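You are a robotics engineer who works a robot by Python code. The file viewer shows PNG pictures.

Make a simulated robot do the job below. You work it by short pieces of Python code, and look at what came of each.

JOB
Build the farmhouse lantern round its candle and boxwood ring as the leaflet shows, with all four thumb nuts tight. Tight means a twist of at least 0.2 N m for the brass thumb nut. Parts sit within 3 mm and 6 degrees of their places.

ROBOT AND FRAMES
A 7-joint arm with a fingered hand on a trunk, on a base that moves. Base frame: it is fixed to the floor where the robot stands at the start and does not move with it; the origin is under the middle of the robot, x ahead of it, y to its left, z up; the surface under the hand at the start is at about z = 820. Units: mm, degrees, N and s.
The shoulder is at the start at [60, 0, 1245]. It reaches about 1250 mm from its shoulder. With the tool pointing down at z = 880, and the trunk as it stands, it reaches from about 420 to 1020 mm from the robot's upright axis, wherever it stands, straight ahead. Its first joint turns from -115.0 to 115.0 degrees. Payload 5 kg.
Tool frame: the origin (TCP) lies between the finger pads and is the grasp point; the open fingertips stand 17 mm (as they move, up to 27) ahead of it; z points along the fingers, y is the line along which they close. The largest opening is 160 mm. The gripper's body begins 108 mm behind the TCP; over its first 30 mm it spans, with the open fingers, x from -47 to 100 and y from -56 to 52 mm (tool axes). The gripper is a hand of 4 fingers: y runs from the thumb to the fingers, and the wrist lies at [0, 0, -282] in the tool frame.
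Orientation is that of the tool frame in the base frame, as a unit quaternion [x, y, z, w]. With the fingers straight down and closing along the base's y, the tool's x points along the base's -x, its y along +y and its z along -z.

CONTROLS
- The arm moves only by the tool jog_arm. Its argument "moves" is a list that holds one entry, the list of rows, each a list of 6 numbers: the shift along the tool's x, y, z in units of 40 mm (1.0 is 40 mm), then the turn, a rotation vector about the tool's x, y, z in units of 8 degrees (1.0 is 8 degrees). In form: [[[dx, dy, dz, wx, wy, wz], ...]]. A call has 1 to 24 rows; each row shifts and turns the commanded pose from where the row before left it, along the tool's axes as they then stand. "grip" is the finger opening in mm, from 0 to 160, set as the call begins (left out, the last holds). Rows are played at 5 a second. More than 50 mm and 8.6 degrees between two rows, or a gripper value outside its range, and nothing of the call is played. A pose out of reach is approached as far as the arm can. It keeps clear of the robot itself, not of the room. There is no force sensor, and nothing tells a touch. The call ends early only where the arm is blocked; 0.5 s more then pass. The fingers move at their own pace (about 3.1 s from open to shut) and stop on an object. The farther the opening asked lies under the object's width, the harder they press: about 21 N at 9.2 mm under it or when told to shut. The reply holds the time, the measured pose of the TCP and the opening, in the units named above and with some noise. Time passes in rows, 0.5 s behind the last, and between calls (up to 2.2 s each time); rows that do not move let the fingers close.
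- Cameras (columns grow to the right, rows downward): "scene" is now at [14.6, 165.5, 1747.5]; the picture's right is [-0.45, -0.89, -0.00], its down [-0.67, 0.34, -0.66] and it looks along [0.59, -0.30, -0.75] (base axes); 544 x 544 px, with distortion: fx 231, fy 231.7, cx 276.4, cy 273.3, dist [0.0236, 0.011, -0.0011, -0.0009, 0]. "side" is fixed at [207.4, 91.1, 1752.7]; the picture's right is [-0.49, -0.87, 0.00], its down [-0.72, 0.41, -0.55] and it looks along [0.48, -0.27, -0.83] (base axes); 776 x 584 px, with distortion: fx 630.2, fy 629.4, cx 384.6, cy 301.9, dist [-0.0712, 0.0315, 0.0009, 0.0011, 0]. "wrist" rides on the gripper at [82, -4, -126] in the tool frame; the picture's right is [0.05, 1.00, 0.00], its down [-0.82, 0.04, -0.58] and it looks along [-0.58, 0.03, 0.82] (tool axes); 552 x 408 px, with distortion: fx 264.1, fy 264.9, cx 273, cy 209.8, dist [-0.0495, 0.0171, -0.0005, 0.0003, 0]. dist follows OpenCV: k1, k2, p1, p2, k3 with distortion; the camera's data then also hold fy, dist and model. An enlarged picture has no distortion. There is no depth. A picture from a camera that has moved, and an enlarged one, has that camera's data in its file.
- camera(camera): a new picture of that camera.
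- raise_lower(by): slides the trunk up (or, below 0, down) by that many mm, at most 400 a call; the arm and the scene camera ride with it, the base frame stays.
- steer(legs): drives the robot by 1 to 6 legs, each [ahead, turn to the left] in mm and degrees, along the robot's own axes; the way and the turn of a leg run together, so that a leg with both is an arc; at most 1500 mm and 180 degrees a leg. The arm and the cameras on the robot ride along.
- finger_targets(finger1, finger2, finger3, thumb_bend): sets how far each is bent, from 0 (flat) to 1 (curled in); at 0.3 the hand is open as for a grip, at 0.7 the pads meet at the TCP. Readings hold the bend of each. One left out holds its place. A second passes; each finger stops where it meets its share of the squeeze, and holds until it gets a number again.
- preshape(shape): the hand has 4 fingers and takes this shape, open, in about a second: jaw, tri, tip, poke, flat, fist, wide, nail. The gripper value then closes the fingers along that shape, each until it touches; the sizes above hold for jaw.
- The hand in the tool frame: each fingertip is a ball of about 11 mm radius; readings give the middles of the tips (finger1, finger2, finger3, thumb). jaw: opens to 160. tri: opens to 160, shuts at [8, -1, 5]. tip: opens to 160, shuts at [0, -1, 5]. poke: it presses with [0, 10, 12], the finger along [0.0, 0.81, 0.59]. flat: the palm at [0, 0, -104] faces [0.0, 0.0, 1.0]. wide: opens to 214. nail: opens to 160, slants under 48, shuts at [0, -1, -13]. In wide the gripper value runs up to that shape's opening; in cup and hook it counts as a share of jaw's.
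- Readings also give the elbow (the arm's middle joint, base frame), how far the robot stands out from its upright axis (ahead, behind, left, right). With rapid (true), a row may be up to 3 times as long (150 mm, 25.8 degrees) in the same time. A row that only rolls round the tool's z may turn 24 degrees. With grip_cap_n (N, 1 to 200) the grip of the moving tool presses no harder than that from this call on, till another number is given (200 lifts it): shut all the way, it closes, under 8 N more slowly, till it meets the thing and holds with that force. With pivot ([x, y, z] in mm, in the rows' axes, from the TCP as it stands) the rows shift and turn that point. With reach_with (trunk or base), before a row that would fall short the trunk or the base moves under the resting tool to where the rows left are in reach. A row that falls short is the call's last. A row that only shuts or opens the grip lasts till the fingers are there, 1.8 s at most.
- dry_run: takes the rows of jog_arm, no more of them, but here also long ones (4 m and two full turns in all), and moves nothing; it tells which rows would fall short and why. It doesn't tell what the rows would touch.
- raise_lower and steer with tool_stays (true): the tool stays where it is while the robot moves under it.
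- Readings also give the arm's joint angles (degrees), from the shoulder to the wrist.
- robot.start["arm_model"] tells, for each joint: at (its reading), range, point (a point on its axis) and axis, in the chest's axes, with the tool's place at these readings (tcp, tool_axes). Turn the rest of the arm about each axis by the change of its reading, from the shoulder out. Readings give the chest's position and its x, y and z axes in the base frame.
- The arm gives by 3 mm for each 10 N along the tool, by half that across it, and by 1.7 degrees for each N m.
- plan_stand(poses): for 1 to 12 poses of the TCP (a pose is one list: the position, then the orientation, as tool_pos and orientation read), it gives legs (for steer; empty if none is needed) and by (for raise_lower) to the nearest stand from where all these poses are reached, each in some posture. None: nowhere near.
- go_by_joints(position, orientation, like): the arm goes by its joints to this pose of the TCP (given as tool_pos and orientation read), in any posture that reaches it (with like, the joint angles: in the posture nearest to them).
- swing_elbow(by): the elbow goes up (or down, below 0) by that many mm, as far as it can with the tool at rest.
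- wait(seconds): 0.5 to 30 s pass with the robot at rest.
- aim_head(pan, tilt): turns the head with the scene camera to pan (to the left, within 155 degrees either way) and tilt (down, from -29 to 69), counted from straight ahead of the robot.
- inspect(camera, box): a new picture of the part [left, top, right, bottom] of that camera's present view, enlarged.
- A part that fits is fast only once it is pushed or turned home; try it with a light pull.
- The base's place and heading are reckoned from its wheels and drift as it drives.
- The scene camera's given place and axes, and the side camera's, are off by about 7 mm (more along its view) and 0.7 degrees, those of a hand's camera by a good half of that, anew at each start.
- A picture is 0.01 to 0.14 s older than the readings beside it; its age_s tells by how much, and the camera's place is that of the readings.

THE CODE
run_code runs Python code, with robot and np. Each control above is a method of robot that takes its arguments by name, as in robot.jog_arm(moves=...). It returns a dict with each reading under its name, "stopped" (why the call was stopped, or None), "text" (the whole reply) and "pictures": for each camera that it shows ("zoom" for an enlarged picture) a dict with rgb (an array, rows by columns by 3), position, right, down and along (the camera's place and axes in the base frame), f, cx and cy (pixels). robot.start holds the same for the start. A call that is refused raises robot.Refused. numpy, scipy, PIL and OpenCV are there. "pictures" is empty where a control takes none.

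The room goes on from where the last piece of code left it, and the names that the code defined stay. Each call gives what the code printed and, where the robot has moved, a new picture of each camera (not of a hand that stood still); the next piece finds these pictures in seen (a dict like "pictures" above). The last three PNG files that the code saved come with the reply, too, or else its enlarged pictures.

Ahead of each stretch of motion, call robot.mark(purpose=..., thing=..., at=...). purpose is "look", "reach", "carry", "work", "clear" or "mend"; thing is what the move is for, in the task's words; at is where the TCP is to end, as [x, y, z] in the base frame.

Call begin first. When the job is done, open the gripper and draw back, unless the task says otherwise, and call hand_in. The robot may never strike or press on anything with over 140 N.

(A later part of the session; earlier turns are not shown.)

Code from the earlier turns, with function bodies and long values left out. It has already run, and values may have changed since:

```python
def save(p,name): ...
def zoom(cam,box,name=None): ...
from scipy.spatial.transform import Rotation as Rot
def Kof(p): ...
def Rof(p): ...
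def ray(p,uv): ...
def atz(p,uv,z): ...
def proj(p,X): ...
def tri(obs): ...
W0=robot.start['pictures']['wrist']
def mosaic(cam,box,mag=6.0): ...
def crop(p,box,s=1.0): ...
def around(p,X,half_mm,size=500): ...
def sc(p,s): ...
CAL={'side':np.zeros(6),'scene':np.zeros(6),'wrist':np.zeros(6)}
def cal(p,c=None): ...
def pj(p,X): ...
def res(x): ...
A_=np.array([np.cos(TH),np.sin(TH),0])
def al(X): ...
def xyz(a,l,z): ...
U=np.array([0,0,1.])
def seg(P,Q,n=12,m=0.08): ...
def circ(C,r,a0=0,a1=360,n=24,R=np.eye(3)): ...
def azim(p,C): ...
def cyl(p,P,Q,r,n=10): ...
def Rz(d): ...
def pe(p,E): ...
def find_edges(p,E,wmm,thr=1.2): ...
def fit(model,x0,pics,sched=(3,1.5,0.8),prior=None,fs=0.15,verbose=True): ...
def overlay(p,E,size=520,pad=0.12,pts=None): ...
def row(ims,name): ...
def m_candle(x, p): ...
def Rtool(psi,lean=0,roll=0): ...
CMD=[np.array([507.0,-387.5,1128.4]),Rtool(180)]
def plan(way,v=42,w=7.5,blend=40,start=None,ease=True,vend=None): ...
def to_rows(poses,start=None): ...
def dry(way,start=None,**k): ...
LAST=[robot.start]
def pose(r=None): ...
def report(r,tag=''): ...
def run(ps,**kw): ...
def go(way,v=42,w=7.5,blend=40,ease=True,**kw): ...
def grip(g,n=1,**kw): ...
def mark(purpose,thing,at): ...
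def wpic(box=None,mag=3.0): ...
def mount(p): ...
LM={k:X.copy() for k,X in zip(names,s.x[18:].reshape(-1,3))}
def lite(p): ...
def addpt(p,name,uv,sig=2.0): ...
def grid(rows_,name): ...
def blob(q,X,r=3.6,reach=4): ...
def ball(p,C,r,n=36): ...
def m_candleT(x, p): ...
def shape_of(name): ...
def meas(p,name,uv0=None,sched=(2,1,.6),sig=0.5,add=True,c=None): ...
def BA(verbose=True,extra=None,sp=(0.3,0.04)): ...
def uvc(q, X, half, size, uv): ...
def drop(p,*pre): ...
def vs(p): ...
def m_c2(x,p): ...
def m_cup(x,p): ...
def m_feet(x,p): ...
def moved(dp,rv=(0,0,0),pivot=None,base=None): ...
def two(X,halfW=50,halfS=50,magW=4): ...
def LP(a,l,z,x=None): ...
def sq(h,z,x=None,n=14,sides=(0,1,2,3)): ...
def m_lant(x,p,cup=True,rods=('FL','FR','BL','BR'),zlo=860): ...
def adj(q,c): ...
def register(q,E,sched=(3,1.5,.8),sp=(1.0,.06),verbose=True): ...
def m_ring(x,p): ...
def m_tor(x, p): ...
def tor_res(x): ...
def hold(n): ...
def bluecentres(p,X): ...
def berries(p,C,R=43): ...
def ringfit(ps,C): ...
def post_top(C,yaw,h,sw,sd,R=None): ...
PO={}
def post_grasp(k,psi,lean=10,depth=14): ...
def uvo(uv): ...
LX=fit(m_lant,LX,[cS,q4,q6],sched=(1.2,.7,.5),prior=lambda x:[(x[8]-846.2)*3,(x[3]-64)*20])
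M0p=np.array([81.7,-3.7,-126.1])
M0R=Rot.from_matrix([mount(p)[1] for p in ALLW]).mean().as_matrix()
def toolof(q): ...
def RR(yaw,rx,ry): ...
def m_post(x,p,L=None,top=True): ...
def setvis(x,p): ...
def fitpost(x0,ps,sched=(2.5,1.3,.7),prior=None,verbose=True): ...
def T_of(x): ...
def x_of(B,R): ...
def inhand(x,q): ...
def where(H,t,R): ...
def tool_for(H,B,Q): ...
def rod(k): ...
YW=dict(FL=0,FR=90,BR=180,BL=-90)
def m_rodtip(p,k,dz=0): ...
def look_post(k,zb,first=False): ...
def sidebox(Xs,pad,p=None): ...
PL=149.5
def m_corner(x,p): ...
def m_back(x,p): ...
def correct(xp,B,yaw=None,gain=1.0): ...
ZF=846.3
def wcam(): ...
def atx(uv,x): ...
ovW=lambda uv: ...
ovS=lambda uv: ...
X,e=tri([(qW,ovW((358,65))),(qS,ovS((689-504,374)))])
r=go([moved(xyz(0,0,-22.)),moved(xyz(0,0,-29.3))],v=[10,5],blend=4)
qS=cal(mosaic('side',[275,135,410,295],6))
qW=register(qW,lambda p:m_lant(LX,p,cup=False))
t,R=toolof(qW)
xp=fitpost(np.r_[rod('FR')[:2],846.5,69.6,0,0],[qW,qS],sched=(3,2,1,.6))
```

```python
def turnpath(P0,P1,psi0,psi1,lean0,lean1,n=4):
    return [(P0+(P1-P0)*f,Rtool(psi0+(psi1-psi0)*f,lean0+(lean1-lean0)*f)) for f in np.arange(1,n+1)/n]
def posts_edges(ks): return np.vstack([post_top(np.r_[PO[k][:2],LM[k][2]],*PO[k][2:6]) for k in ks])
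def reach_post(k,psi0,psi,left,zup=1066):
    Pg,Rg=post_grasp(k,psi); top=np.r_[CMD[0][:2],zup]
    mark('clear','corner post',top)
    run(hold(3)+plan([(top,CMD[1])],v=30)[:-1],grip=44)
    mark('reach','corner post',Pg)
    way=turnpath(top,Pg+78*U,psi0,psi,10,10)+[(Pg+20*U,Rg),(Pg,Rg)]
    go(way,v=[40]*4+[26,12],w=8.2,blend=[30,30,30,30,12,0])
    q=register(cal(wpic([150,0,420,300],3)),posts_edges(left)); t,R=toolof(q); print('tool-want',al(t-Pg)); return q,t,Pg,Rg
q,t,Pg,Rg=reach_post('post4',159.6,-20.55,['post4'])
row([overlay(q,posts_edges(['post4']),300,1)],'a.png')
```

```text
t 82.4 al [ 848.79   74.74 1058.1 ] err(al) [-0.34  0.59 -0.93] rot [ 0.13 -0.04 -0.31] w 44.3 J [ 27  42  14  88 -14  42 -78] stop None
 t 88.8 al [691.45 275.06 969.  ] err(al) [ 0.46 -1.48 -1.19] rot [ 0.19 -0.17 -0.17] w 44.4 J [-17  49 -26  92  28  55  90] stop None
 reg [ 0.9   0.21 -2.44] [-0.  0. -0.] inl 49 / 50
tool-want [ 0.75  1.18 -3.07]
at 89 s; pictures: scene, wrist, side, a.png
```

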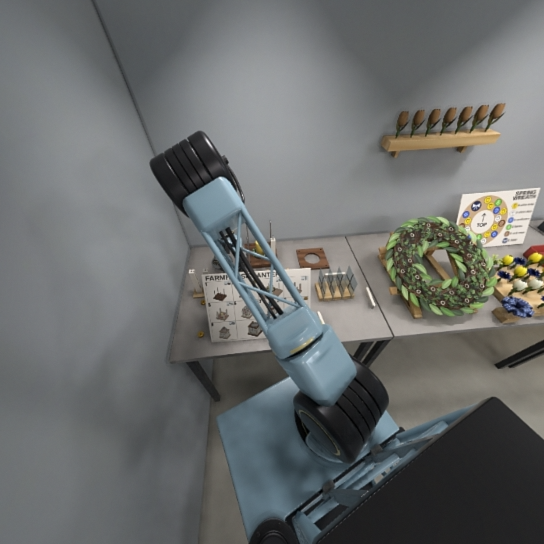

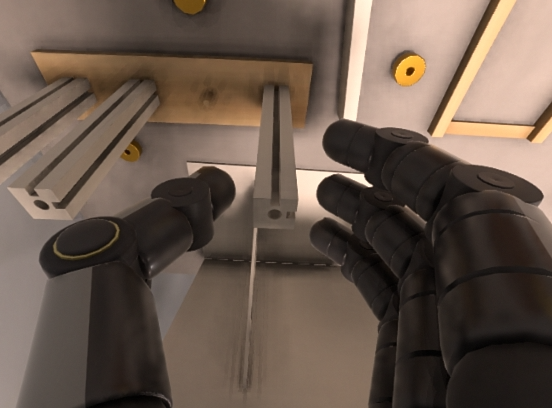

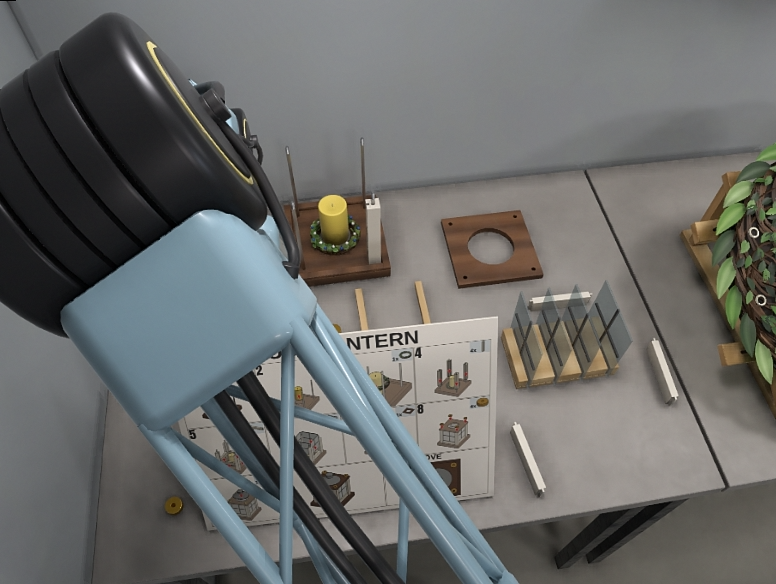

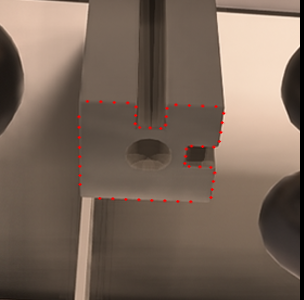

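```python
W11=wpic([0,0,552,250],4)
def lift_post(yaw0=-20.55):
    grip(0); r=grip(0,2)
    r=go([moved(np.array([0,0,30.])),moved(np.array([0,0,207.]))],v=[14,36],blend=20); print(r['fingertips'])
    q=cal(wpic([190,40,380,260],3)); t,R=toolof(q); tips=np.array(r['fingertips']); yc=(tips[1,1]+tips[3,1])/2
    assert 37<tips[1,1]-tips[3,1]<44
    xp=fitpost(np.r_[t+R@[0,yc,5]+(15-PL)*U,yaw0,0,0],[q],sched=(5,3,1.5,.7)); H=inhand(xp,q); print(H[0]); return q,xp,H
mark('carry','corner post',LP(64,-64,987))
q,xp,H=lift_post()
row([overlay(q,m_post(xp,q),500)],'a.png')
```

```text
t 90.5 al [691.55 275.1  968.9 ] err(al) [ 0.55 -1.44 -1.29] rot [ 0.19 -0.17 -0.17] w 15.5 J [-17  49 -26  92  28  55  90] stop None
   tips [[30.1, 13.7, 6.6], [0.0, 19.5, 6.1], [-30.1, 14.8, 6.3], [0.1, -23.8, 3.6]] bend [0.68, 0.65, 0.68, 0.65]
 t 91.4 al [691.6  274.69 968.6 ] err(al) [ 0.6  -1.85 -1.59] rot [-0.05 -0.21 -0.26] w 10.8 J [-17  49 -26  92  28  55  90] stop None
   tips [[30.3, 0.6, 1.6], [0.4, 22.4, 7.5], [-30.1, 0.7, 3.3], [0.4, -17.0, 1.5]] bend [0.74, 0.64, 0.74, 0.66]
 t 93.9 al [ 690.73  275.54 1176.1 ] err(al) [-0.26 -1.01 -1.09] rot [ 0.08 -0.19 -0.16] w 5.1 J [-20  36 -31  87  21  72  95] stop None
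[[30.6, -2.8, 2.0], [0.5, 22.3, 7.8], [-30.1, -1.8, 1.7], [0.1, -16.0, 2.4]]
  wrist found 54 / 104 inl 35 med 0.18
  post bottom [ 686.64  279.22 1039.95] yaw -35.69 tilt [2.7  1.92] []
[ 20.02  -1.47 133.57]
at 94 s; pictures: scene, wrist, side, a.png
```

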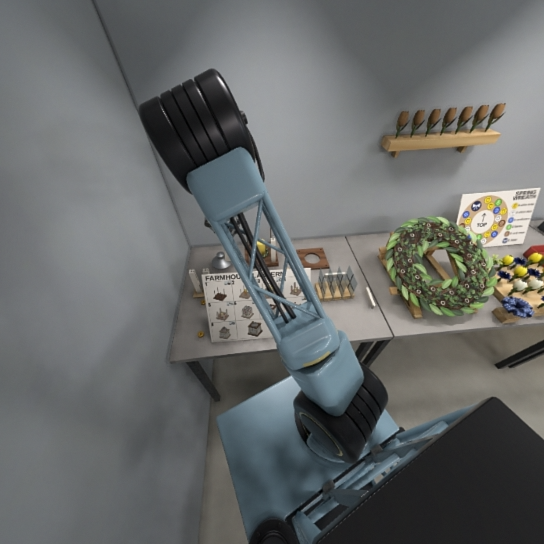

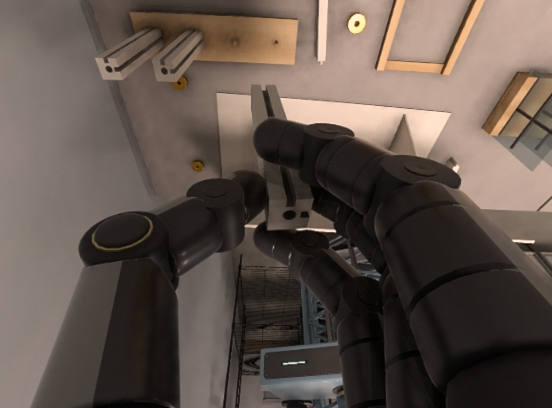

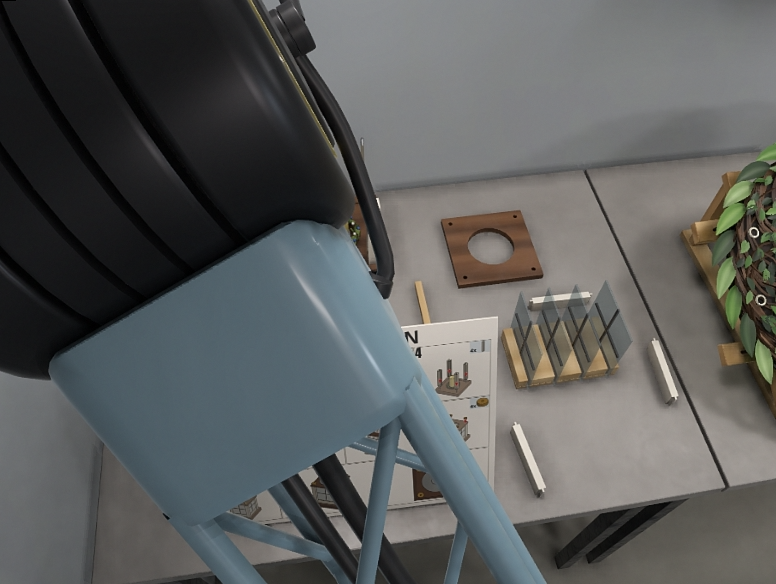

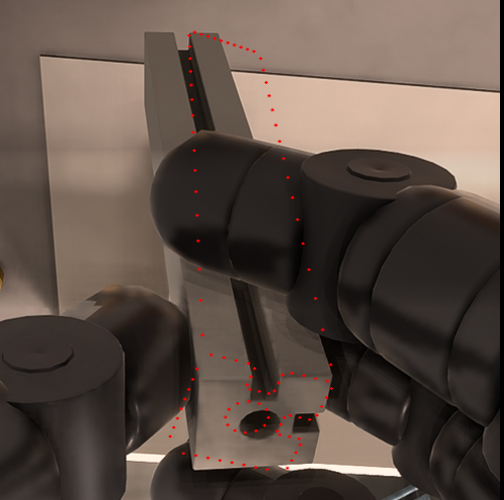

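```python
def inlier_score(x,p):
    setvis(x,p); E=m_post(x,p); t_,n,ok,mm=find_edges(p,E,.7); return int((ok&(abs(((pj(p,E[:,:3])-t_)*n).sum(1)*mm)<.3)).sum())
def find_post(q,tips,yaw0,rolls=(0,3,6,8,10),top=16):
    t,R=toolof(q); tips=np.array(tips); C=t+R@((tips[1]+tips[3])/2); best=None
    for a in rolls:
        Q=Rot.from_rotvec(np.radians(a)*np.r_[R[:2,0],0]/np.linalg.norm(R[:2,0])).as_matrix()@Rz(yaw0)
        x0=x_of(C+Q[:,2]*(top-PL),Q); setvis(x0,q)
        x=fit(m_post,x0,[q],sched=(4,2.5,1.3,.7),verbose=False,prior=lambda x:[(x[3]-yaw0)*.1]); n=inlier_score(x,q)
        if best is None or n>best[0]: best=(n,x)
    x=best[1]; setvis(x,q); print('inl',best[0],'bottom',al(x[:3]),'yaw',x[3].round(2),'tilt',al(np.r_[x[4:6],0])[:2]); return x
xp=find_post(q,LAST[0]['fingertips'],-20.55); H=inhand(xp,q); print(H[0])
row([overlay(q,m_post(xp,q),500)],'a.png')
```

```text
inl 108 bottom [ 687.63  289.32 1037.88] yaw -21.22 tilt [ 7.62 -0.36]
[ 21.41 -11.56 135.46]
at 94 s; pictures: a.png
```

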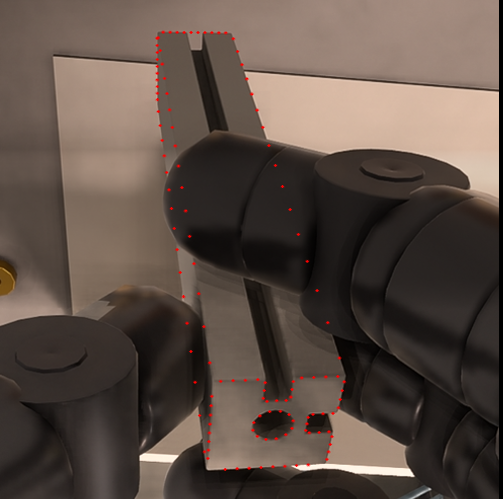

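```python
def carry_post(H,xp,k,turn):
    B1=rod(k)+10*U; yaw1=LX[2]+YW[k]; yaw0=yaw1-turn; B0=xp[:3]; n=max(2,int(abs(turn)/45))
    Bm=B1+(B0-B1)/np.linalg.norm(B0-B1)*50; Bm[2]=LX[4]+16
    way=[tool_for(H,B0+(Bm-B0)*f,Rz(yaw0+turn*f)) for f in np.arange(1,n+1)/n]+[tool_for(H,B1,Rz(yaw1))]
    go(way,v=[36]*n+[22],w=8.0,blend=30)
def see_post(k,H,zb,show=None,stereo=True):
    X=np.r_[rod(k)[:2],zb]
    qW=cal(wpic([110,0,440,290],3)); qS=cal(mosaic('side',sidebox([X-25*U,X+160*U],20),6))
    qW=register(qW,lambda p:m_lant(LX,p,cup=False)); t,R=toolof(qW); print('  tool-cmd',al(t-CMD[0]))
    x0=where(H,t,R); xp=fitpost(x0,[qW,qS] if stereo else [qW]); print('  off rod',al(xp[:3]-rod(k)),'slip',al(xp[:3]-x0[:3]))
    if show: row([overlay(p,np.vstack([m_post(xp,p),m_rodtip(p,k)]),450) for p in (qW,qS)],show)
    return xp,inhand(xp,qW)
carry_post(H,xp,'BR',180)
xp,H=see_post('BR',H,LX[4]+10,'a.png')
```

```text
t 100.3 al [ 974.66   70.25 1169.4 ] err(al) [-0.55 -1.18  0.06] rot [-0.16  0.14 -0.41] w 3.4 J [ 26  51  14  55  -5  64 -86] stop None
 reg [-0.    0.42  0.41] [ 0.06 -0.05  0.03] inl 90 / 107
  tool-cmd [-0.96  0.34  0.21]
  wrist found 83 / 130 inl 75 med 0.08
  side found 82 / 130 inl 72 med 0.1
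  post bottom [ 976.24   82.06 1032.32] yaw 159.53 tilt [ 2.46 -0.13] []
  off rod [-1.68  4.28 10.43] slip [-0.75  4.34  0.24]
at 100 s; pictures: scene, wrist, side, a.png
```

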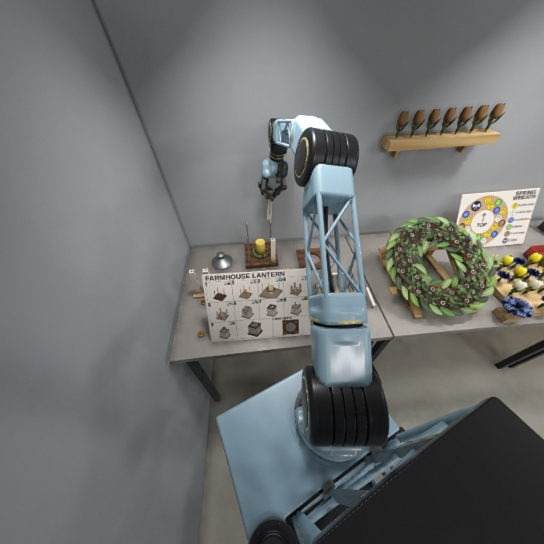

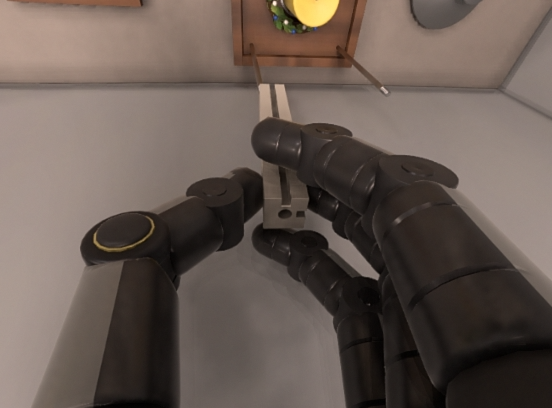

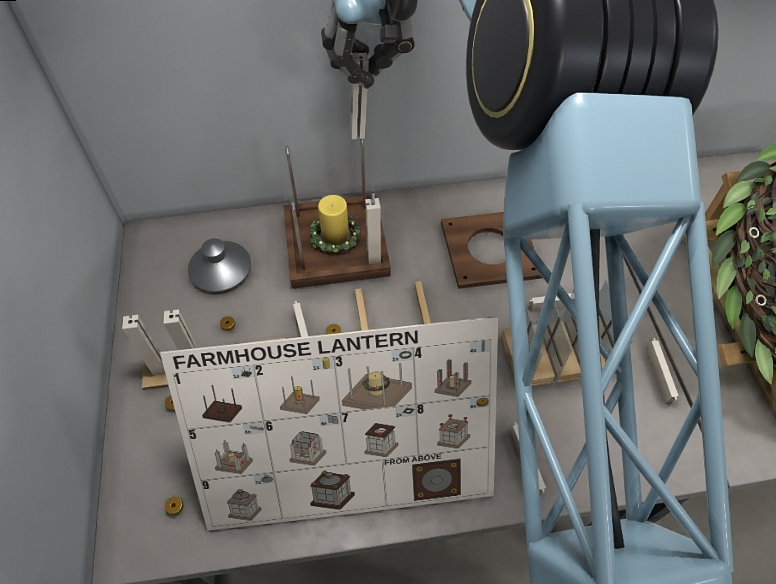

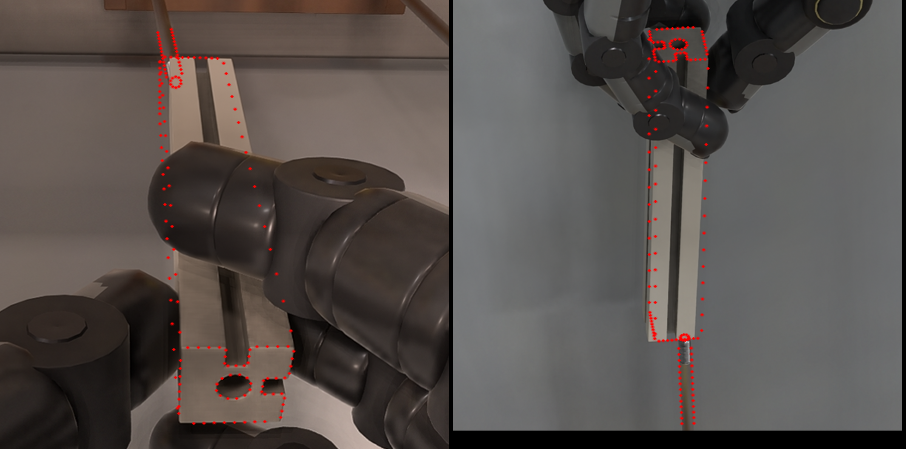

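```python
print(LAST[0]['fingertips'])
def see_post(k,H,zb,show=None,rolls=(0,),stereo=True):
    X=np.r_[rod(k)[:2],zb]
    qW=cal(wpic([110,0,440,290],3)); qS=cal(mosaic('side',sidebox([X-25*U,X+160*U],20),6))
    qW=register(qW,lambda p:m_lant(LX,p,cup=False)); t,R=toolof(qW); print('  tool-cmd',al(t-CMD[0]))
    x0=where(H,t,R); ps=[qW,qS] if stereo else [qW]; best=None
    for a in rolls:
        B,Q=T_of(x0); D=Rot.from_rotvec(np.radians(a)*R[:,0]).as_matrix(); C=t+R@[0,0,5.]; x1=x_of(C+D@(B-C),D@Q)
        for p in ps: setvis(x1,p)
        x=fit(m_post,x1,ps,sched=(2.5,1.3,.7),verbose=False); n=sum(inlier_score(x,p) for p in ps)
        if best is None or n>best[0]: best=(n,x)
    xp=best[1]
    for p in ps: setvis(xp,p)
    xp=fit(m_post,xp,ps,sched=(.7,),verbose=False)
    print('  inl',[inlier_score(xp,p) for p in ps],'off rod',al(xp[:3]-rod(k)),'z',xp[2].round(1),'yaw',(xp[3]-LX[2]-YW[k]+180)%360-180,'tilt',al(np.r_[xp[4:6],0])[:2],'slip',al(xp[:3]-x0[:3]))
    if show: row([overlay(p,np.vstack([m_post(xp,p),m_rodtip(p,k)]),450) for p in (qW,qS)],show)
    return xp,inhand(xp,qW)
xp,H=see_post('BR',H,LX[4]+10,'a.png',rolls=(-3,-1.5,0,1.5,3))
```

```text
[[30.0, -2.7, 1.2], [0.2, 22.0, 7.7], [-30.2, -2.7, 2.2], [0.1, -17.6, 4.1]]
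 reg [-0.12  0.47  0.52] [ 0.05 -0.06  0.03] inl 88 / 107
  tool-cmd [-1.06  0.37  0.34]
  inl [100, 105] off rod [-1.77  7.62 10.65] z 1032.5 yaw 0.507168183691391 tilt [ 3.72 -0.12] slip [-0.02  3.34  0.08]
at 100 s; pictures: a.png
```

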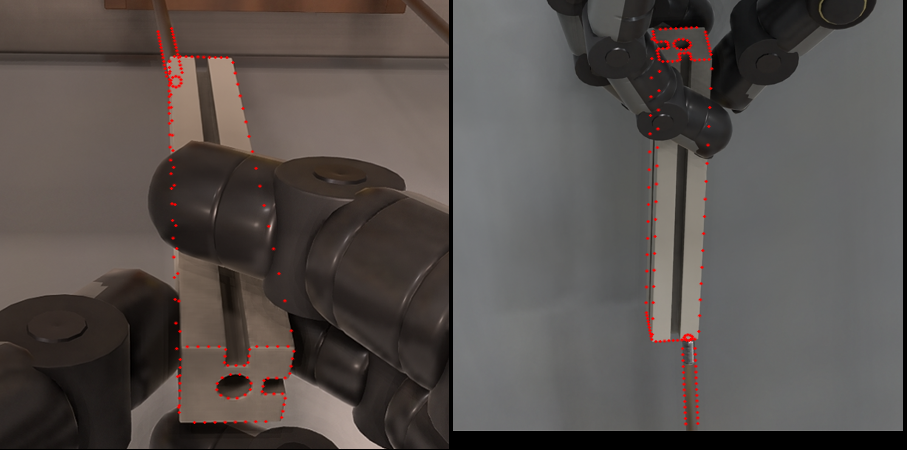

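```python
r=go([correct(xp,rod('BR')+4*U,LX[2]+180)],v=5,w=2); print(r['fingertips'])
xp,H=see_post('BR',H,LX[4]+4,'a.png',rolls=(-1.5,0,1.5))
```

```text
t 101.6 al [ 976.63   70.69 1163.  ] err(al) [-0.58 -2.04 -0.32] rot [ 0.11 -0.29  0.05] w 3.4 J [ 24  52  12  55  -7  64 -85] stop None
[[30.0, -2.7, 1.2], [0.2, 22.0, 7.7], [-30.2, -2.7, 2.2], [0.1, -17.6, 4.1]]
 reg [-1.44  0.02 -0.36] [ 0.07  0.05 -0.01] inl 98 / 110
  tool-cmd [-0.64 -1.29 -0.29]
  inl [102, 108] off rod [ 1.17 -1.08  3.32] z 1025.2 yaw 0.545140812557861 tilt [ 0.2  -0.28] slip [ 0.16  0.12 -0.1 ]
at 102 s; pictures: scene, wrist, side, a.png
```

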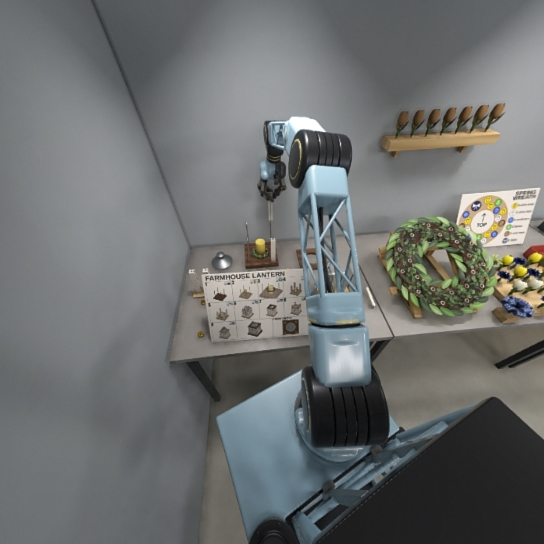

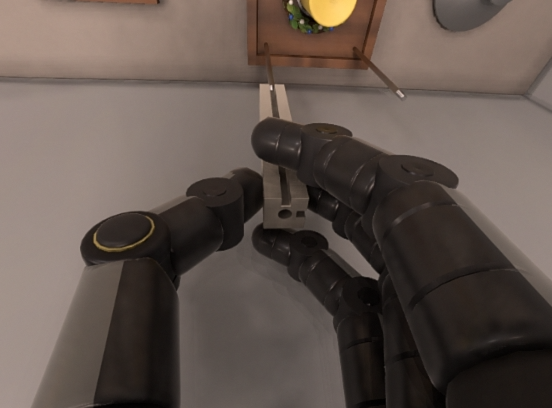

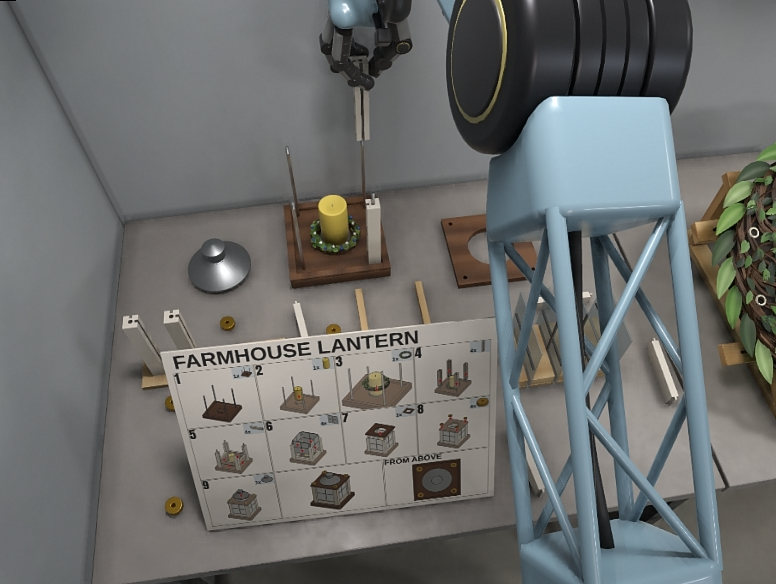

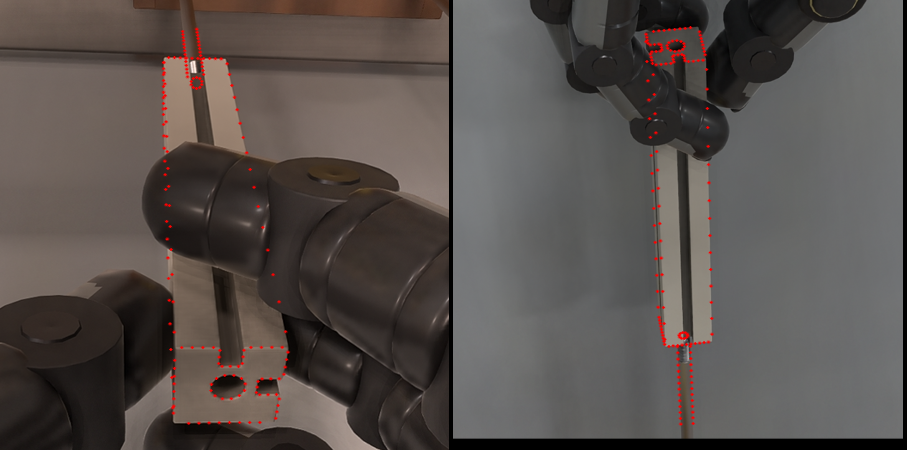

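```python
def thread(k,xp,H,d=12,show='a.png'):
    w1=correct(xp,rod(k)+2*U,gain=0); w2=(w1[0]-(d+2)*U,w1[1])
    r=go([w1,w2],v=[2,4],blend=0,ease=False)
    return see_post(k,H,LX[4]-d,show,rolls=(-1.5,0,1.5))
xp,H=thread('BR',xp,H)
```

```text
t 103.0 al [ 975.54   71.88 1148.4 ] err(al) [-0.5  -1.94  0.4 ] rot [ 0.11 -0.29  0.05] w 3.4 J [ 24  52  12  56  -7  62 -84] stop None
 reg [ 0.49  1.06 -0.9 ] [ 0.07 -0.05 -0.  ] inl 99 / 107
  tool-cmd [-0.59 -1.06  0.24]
  inl [103, 108] off rod [ -0.06   0.27 -11.24] z 1010.6 yaw 0.5385507545243229 tilt [ 0.25 -0.31] slip [-0.07  0.01  0.22]
at 103 s; pictures: scene, wrist, side, a.png
```

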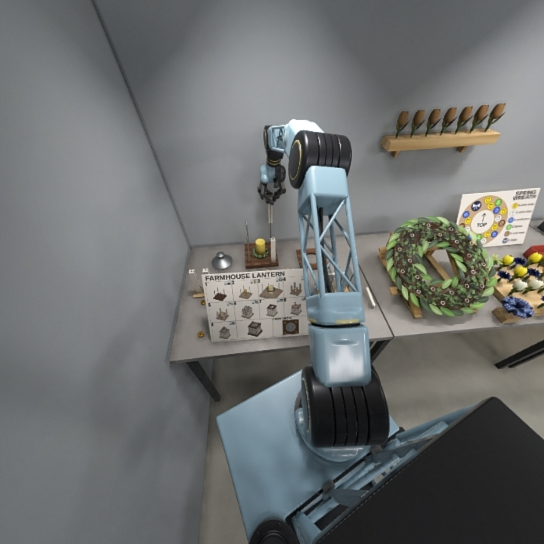

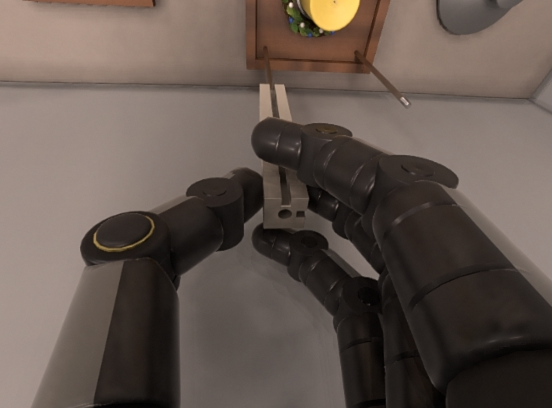

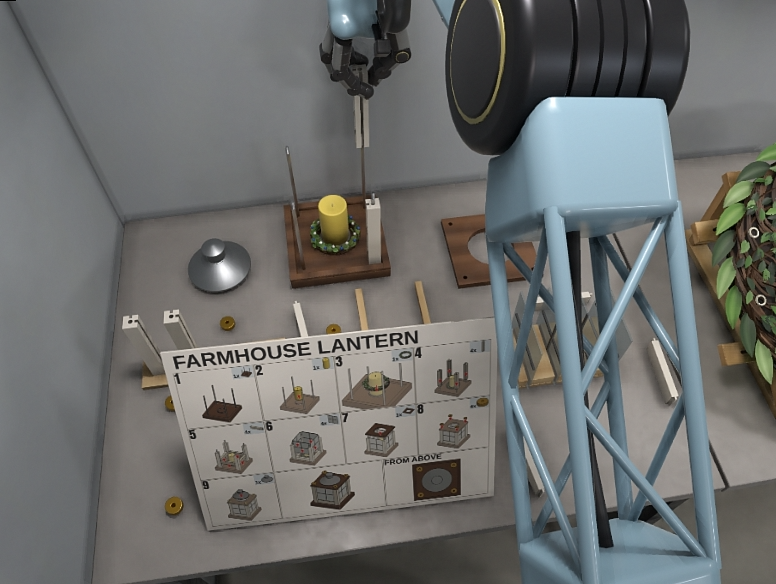

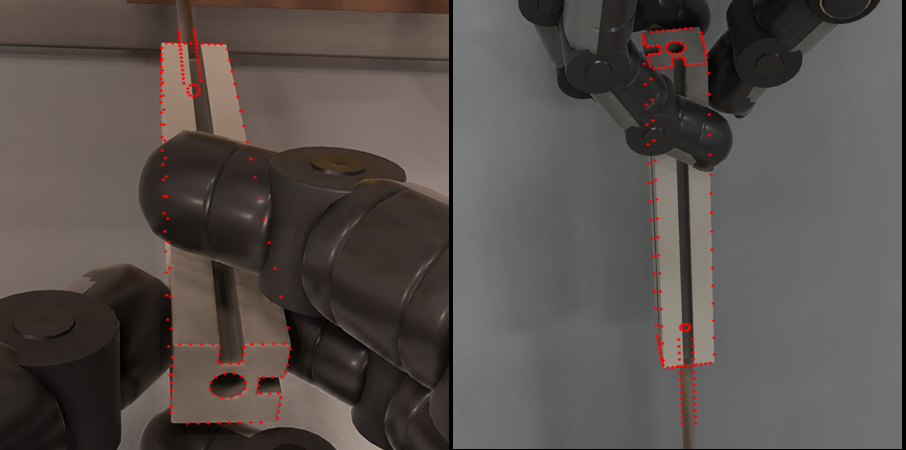

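```python
def slide(k,xp,H,show='a.png'):
    w=correct(xp,np.r_[rod(k)[:2],ZF-1.0],LX[2]+YW[k]); w0=correct(xp,np.r_[rod(k)[:2],xp[2]-30],LX[2]+YW[k])
    r=go([w0,(w[0]+10*U,w[1]),w],v=[12,16,6],blend=8); print(r['fingertips'])
    return see_post(k,H,ZF,show,rolls=(-1.5,0,1.5))
xp,H=slide('BR',xp,H)
```

```text
t 105.9 al [976.75  72.34 983.6 ] err(al) [-0.07 -1.82  0.92] rot [-0.2  -0.48  0.07] w 3.3 J [ 24  60  10  61  -7  49 -84] stop None
[[30.0, -2.7, 1.2], [0.2, 22.3, 6.8], [-30.2, -2.7, 2.2], [0.1, -17.6, 4.1]]
 reg [0.14 0.54 0.41] [ 0.09  0.01 -0.06] inl 58 / 71
  tool-cmd [-0.42 -1.44  1.17]
  inl [81, 92] off rod [   0.61   -0.46 -175.64] z 846.2 yaw 0.34304616997368953 tilt [ 0.02 -0.09] slip [0.24 0.54 0.04]
at 106 s; pictures: scene, wrist, side, a.png
```

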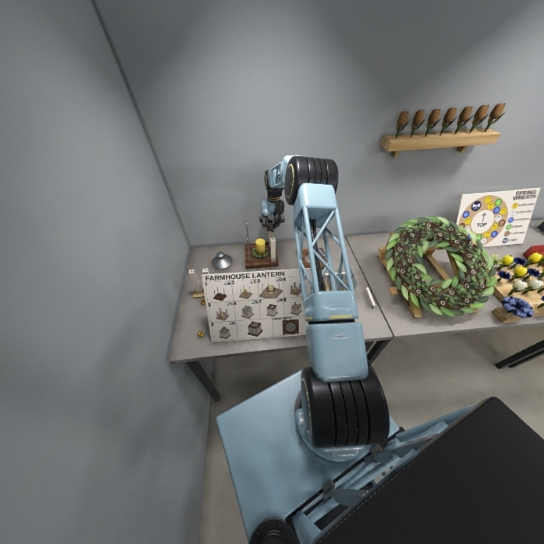

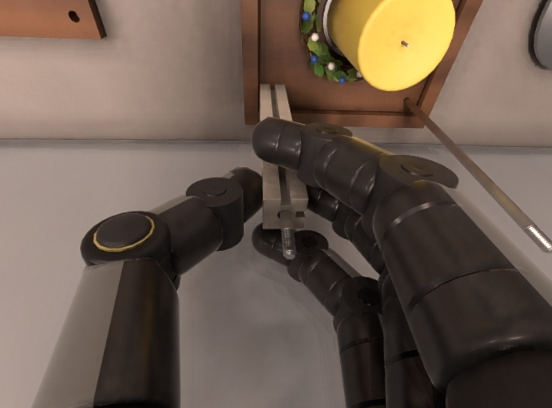

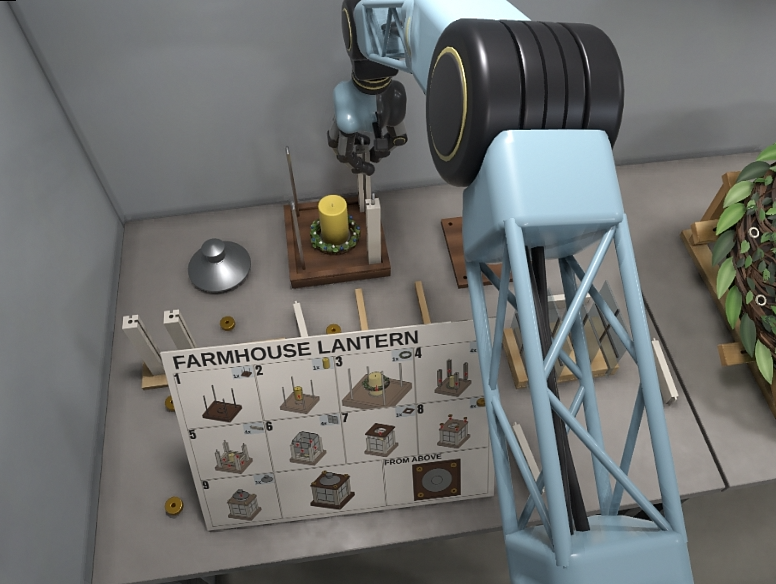

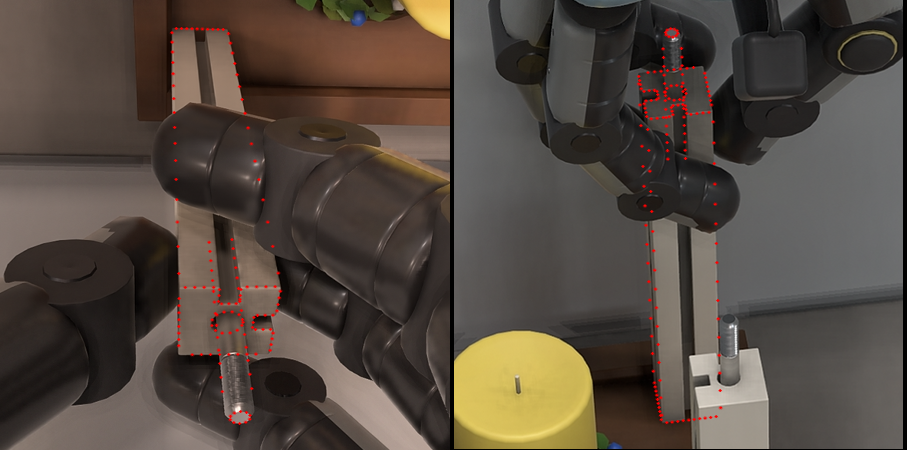

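```python
def reach_post(k,psi0,psi,left,zup=1066,back=0):
    Pg,Rg=post_grasp(k,psi); Pg=Pg+Rg@[0,-1.5,0]; top=np.r_[CMD[0][:2],zup]
    mark('clear','corner post',top)
    run(hold(4)+plan([(top,CMD[1])],v=30)[:-1],grip=44)
    mark('reach','corner post',Pg)
    P0=top-back*A_; way=([(P0,Rtool(psi0,10))] if back else [])+turnpath(P0,Pg+78*U,psi0,psi,10,10)+[(Pg+20*U,Rg),(Pg,Rg)]
    n=len(way)-2; go(way,v=[40]*n+[26,12],w=8.2,blend=[30]*n+[12,0])
    q=register(cal(wpic([150,0,420,300],3)),posts_edges(left)); t,R=toolof(q); print('tool-want',al(t-Pg)); return q,t,Pg,Rg
def lift_post(yaw0=-20.55):
    grip(0); r=grip(0,3)
    r=go([moved(np.array([0,0,30.])),moved(np.array([0,0,207.]))],v=[14,36],blend=20); print(r['fingertips'])
    q=cal(wpic([190,40,380,260],3)); tips=np.array(r['fingertips']); assert 36<tips[1,1]-tips[3,1]<44
    xp=find_post(q,tips,yaw0); H=inhand(xp,q); print(H[0]); return q,xp,H
q,t,Pg,Rg=reach_post('post1',159.6,249.45,['post1','post2'],back=25)
assert np.linalg.norm((t-Pg)[:2])<2.6
mark('carry','corner post',LP(64,64,987))
q,xp,H=lift_post()
row([overlay(q,m_post(xp,q),400)],'a.png')
```

```text
t 109.2 al [ 975.97   72.15 1056.9 ] err(al) [-0.85 -2.01 -2.25] rot [-0.11 -0.34  0.08] w 43.7 J [ 24  56  10  60  -7  55 -84] stop None
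 t 113.2 al [691.81 455.8  967.9 ] err(al) [ 2.57 -1.16 -2.3 ] rot [-0.1  -0.02 -0.06] w 43.7 J [  11   52   32   90  -26   41 -131] stop None
 reg [ 1.78  0.5  -2.36] [-0.   -0.   -0.05] inl 95 / 98
tool-want [ 2.84  0.41 -3.66]
Traceback (most recent call last):
  File "code58", line 16, in <module>
    assert np.linalg.norm((t-Pg)[:2])<2.6
           ^^^^^^^^^^^^^^^^^^^^^^^^^^^^^^
AssertionError
at 113 s; pictures: scene, wrist, side, 497_zoom.png, 498_zoom.png, 499_zoom.png
```

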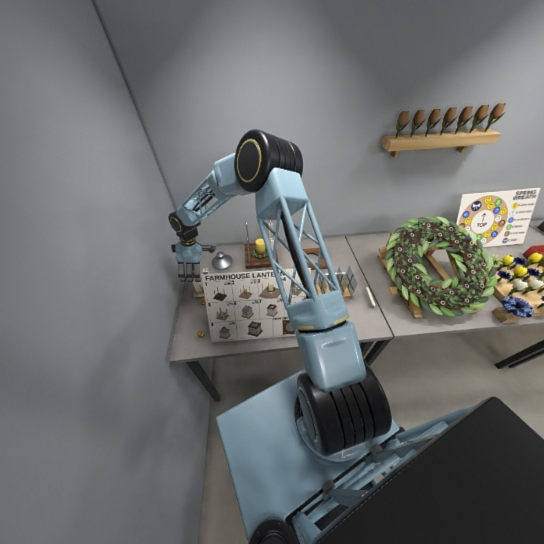

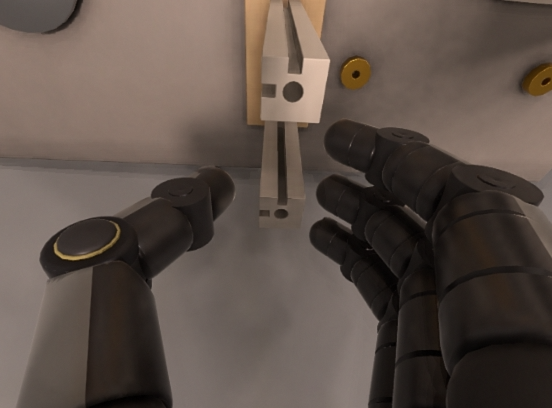

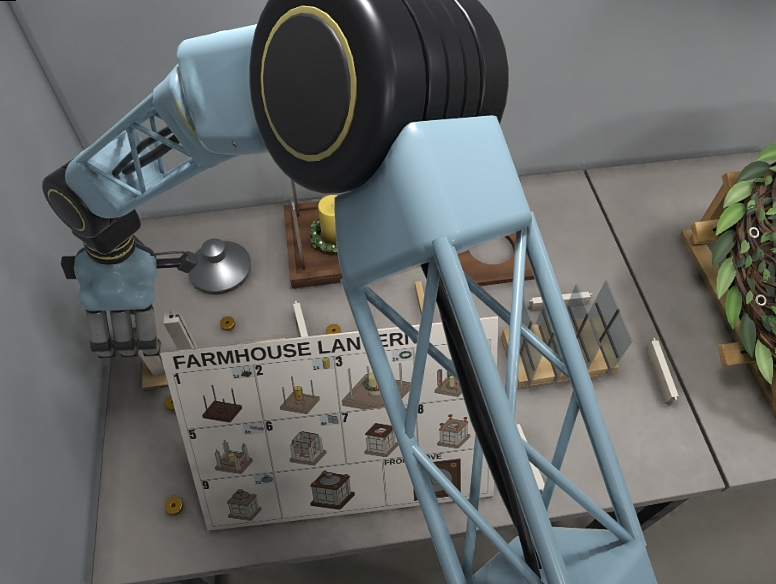

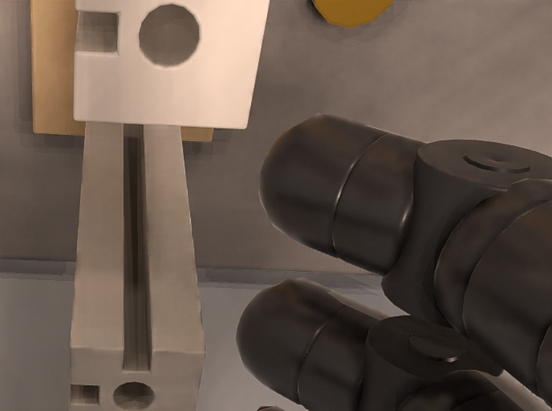

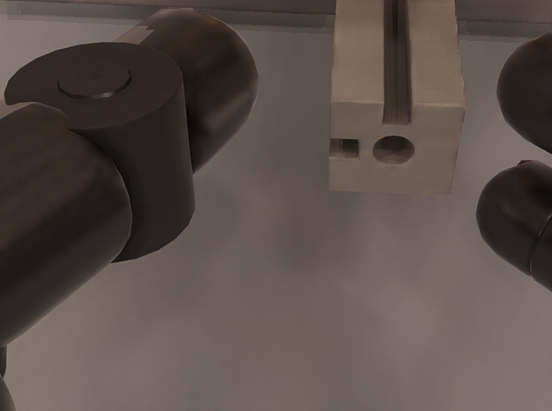

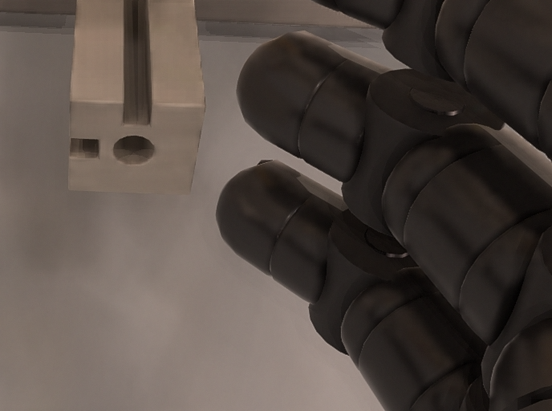

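```python
W12=wpic([200,0,552,130],4)
mark('carry','corner post',LP(64,64,987))
q,xp,H=lift_post()
carry_post(H,xp,'BL',-90)
xp,H=see_post('BL',H,LX[4]+10,'a.png',rolls=(-4.5,-3,-1.5,0,1.5,3,4.5))
```

```text
t 114.7 al [691.51 456.   967.7 ] err(al) [ 2.28 -0.95 -2.5 ] rot [-0.07 -0.17 -0.07] w 16.2 J [  11   52   32   90  -26   41 -131] stop None
   tips [[28.9, 16.8, 5.5], [0.1, 21.1, 6.9], [-29.2, 14.0, 5.7], [0.1, -22.5, 4.9]] bend [0.67, 0.65, 0.68, 0.65]
 t 115.8 al [691.25 456.12 967.4 ] err(al) [ 2.02 -0.83 -2.8 ] rot [-0.1  -0.02 -0.06] w 10.6 J [  11   52   32   90  -26   41 -131] stop None
   tips [[30.4, 2.4, 3.4], [0.2, 22.4, 7.3], [-29.5, -0.7, 3.0], [-0.3, -16.6, 1.5]] bend [0.73, 0.64, 0.74, 0.66]
 t 118.4 al [ 689.01  456.65 1176.  ] err(al) [-0.22 -0.3  -1.2 ] rot [-0.07 -0.17 -0.07] w 8.1 J [  15   40   40   84  -19   58 -134] stop None
[[29.9, -1.3, 2.3], [0.1, 23.7, 7.1], [-30.7, -5.6, 1.7], [0.0, -14.6, 1.6]]
inl 109 bottom [ 695.12  457.07 1038.64] yaw -21.42 tilt [ 0.35 -4.29]
[ 21.72  -3.75 134.53]
 t 122.1 al [ 975.36  197.35 1166.5 ] err(al) [-0.54 -2.02 -1.56] rot [ 0.1  -0.22  0.16] w 4.4 J [ 17  54  14  49 -10  67 -77] stop None
 reg [-0.54  0.27 -1.19] [ 0.1   0.01 -0.02] inl 63 / 86
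  tool-cmd [-0.41 -1.73 -1.23]
  inl [90, 110] off rod [-0.24  6.99  8.83] z 1030.7 yaw 0.7191012313462011 tilt [ 4.25 -0.2 ] slip [-0.26  8.15  0.03]
at 122 s; pictures: scene, wrist, side, a.png
```

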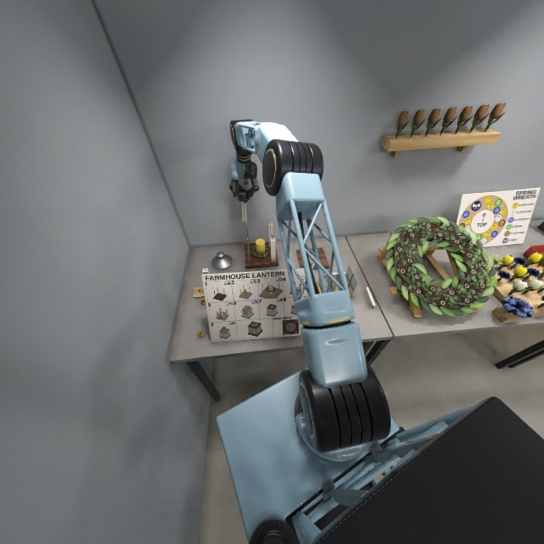

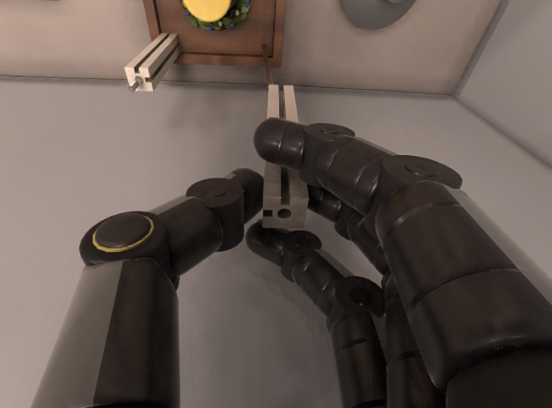

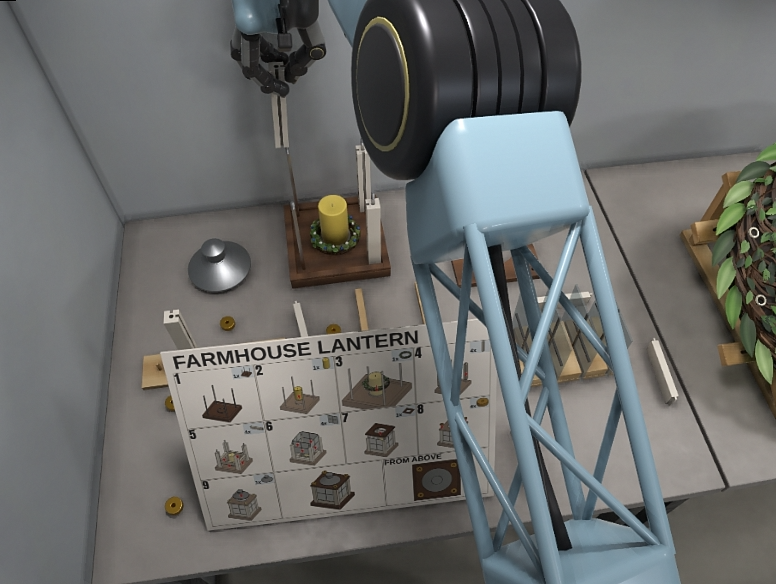

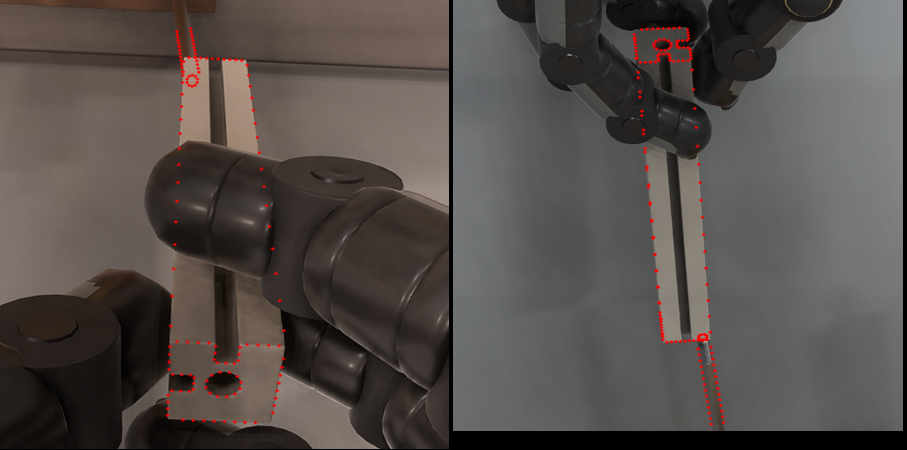

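```python
def seat_post(k,xp,H):
    if np.linalg.norm((xp[:3]-rod(k))[:2])>1.8 or np.linalg.norm(xp[4:6])>0.8:
        go([correct(xp,rod(k)+4*U,LX[2]+YW[k])],v=5,w=2); xp,H=see_post(k,H,LX[4]+4,None,rolls=(-1.5,0,1.5))
    assert np.linalg.norm((xp[:3]-rod(k))[:2])<2.5
    xp,H=thread(k,xp,H); assert xp[2]<LX[4]-9 and np.linalg.norm((xp[:3]-rod(k))[:2])<1.5
    return slide(k,xp,H)
xp,H=seat_post('BL',xp,H)
```

```text
t 123.6 al [ 976.13  200.64 1163.6 ] err(al) [-0.46 -1.96 -0.25] rot [-0.13 -0.49 -0.04] w 4.3 J [ 14  55  12  48 -13  69 -74] stop None
 reg [-1.36 -1.58 -0.05] [ 0.14 -0.16 -0.  ] inl 64 / 87
  tool-cmd [-0.65 -2.05 -0.78]
  inl [91, 102] off rod [ 1.08 -0.79  4.03] z 1025.9 yaw 0.4927644296082576 tilt [-0.24 -0.45] slip [ 0.28  0.09 -0.28]
 t 125.0 al [ 977.62  201.21 1146.7 ] err(al) [ 2.11 -2.18 -1.12] rot [-0.16 -0.38 -0.04] w 4.1 J [ 14  56  12  49 -13  67 -74] stop None
 reg [-0.98 -0.4   0.1 ] [ 0.14  0.03 -0.01] inl 59 / 85
  tool-cmd [ 0.77 -2.08 -0.05]
  inl [92, 76] off rod [  0.52   0.18 -11.49] z 1010.4 yaw 0.9555711688889232 tilt [-0.18 -0.01] slip [-0.66  0.29 -0.21]
 t 128.2 al [976.79 201.43 983.3 ] err(al) [ 1.83 -1.39  0.58] rot [-0.07 -0.12 -0.13] w 4.1 J [ 14  63  10  55 -14  54 -72] stop None
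[[30.0, -2.6, 1.4], [0.3, 21.3, 7.2], [-30.2, -7.3, 2.1], [0.1, -16.9, 4.4]]
 reg [ 0.04 -0.26 -0.37] [ 0.38 -0.2   0.01] inl 39 / 51
  tool-cmd [ 3.57 -2.2   1.06]
  inl [87, 51] off rod [   2.87    0.27 -174.68] z 847.2 yaw -0.7021008249329839 tilt [ 0.3 -0.2] slip [ 0.18 -0.29  0.76]
at 128 s; pictures: scene, wrist, side, a.png
```

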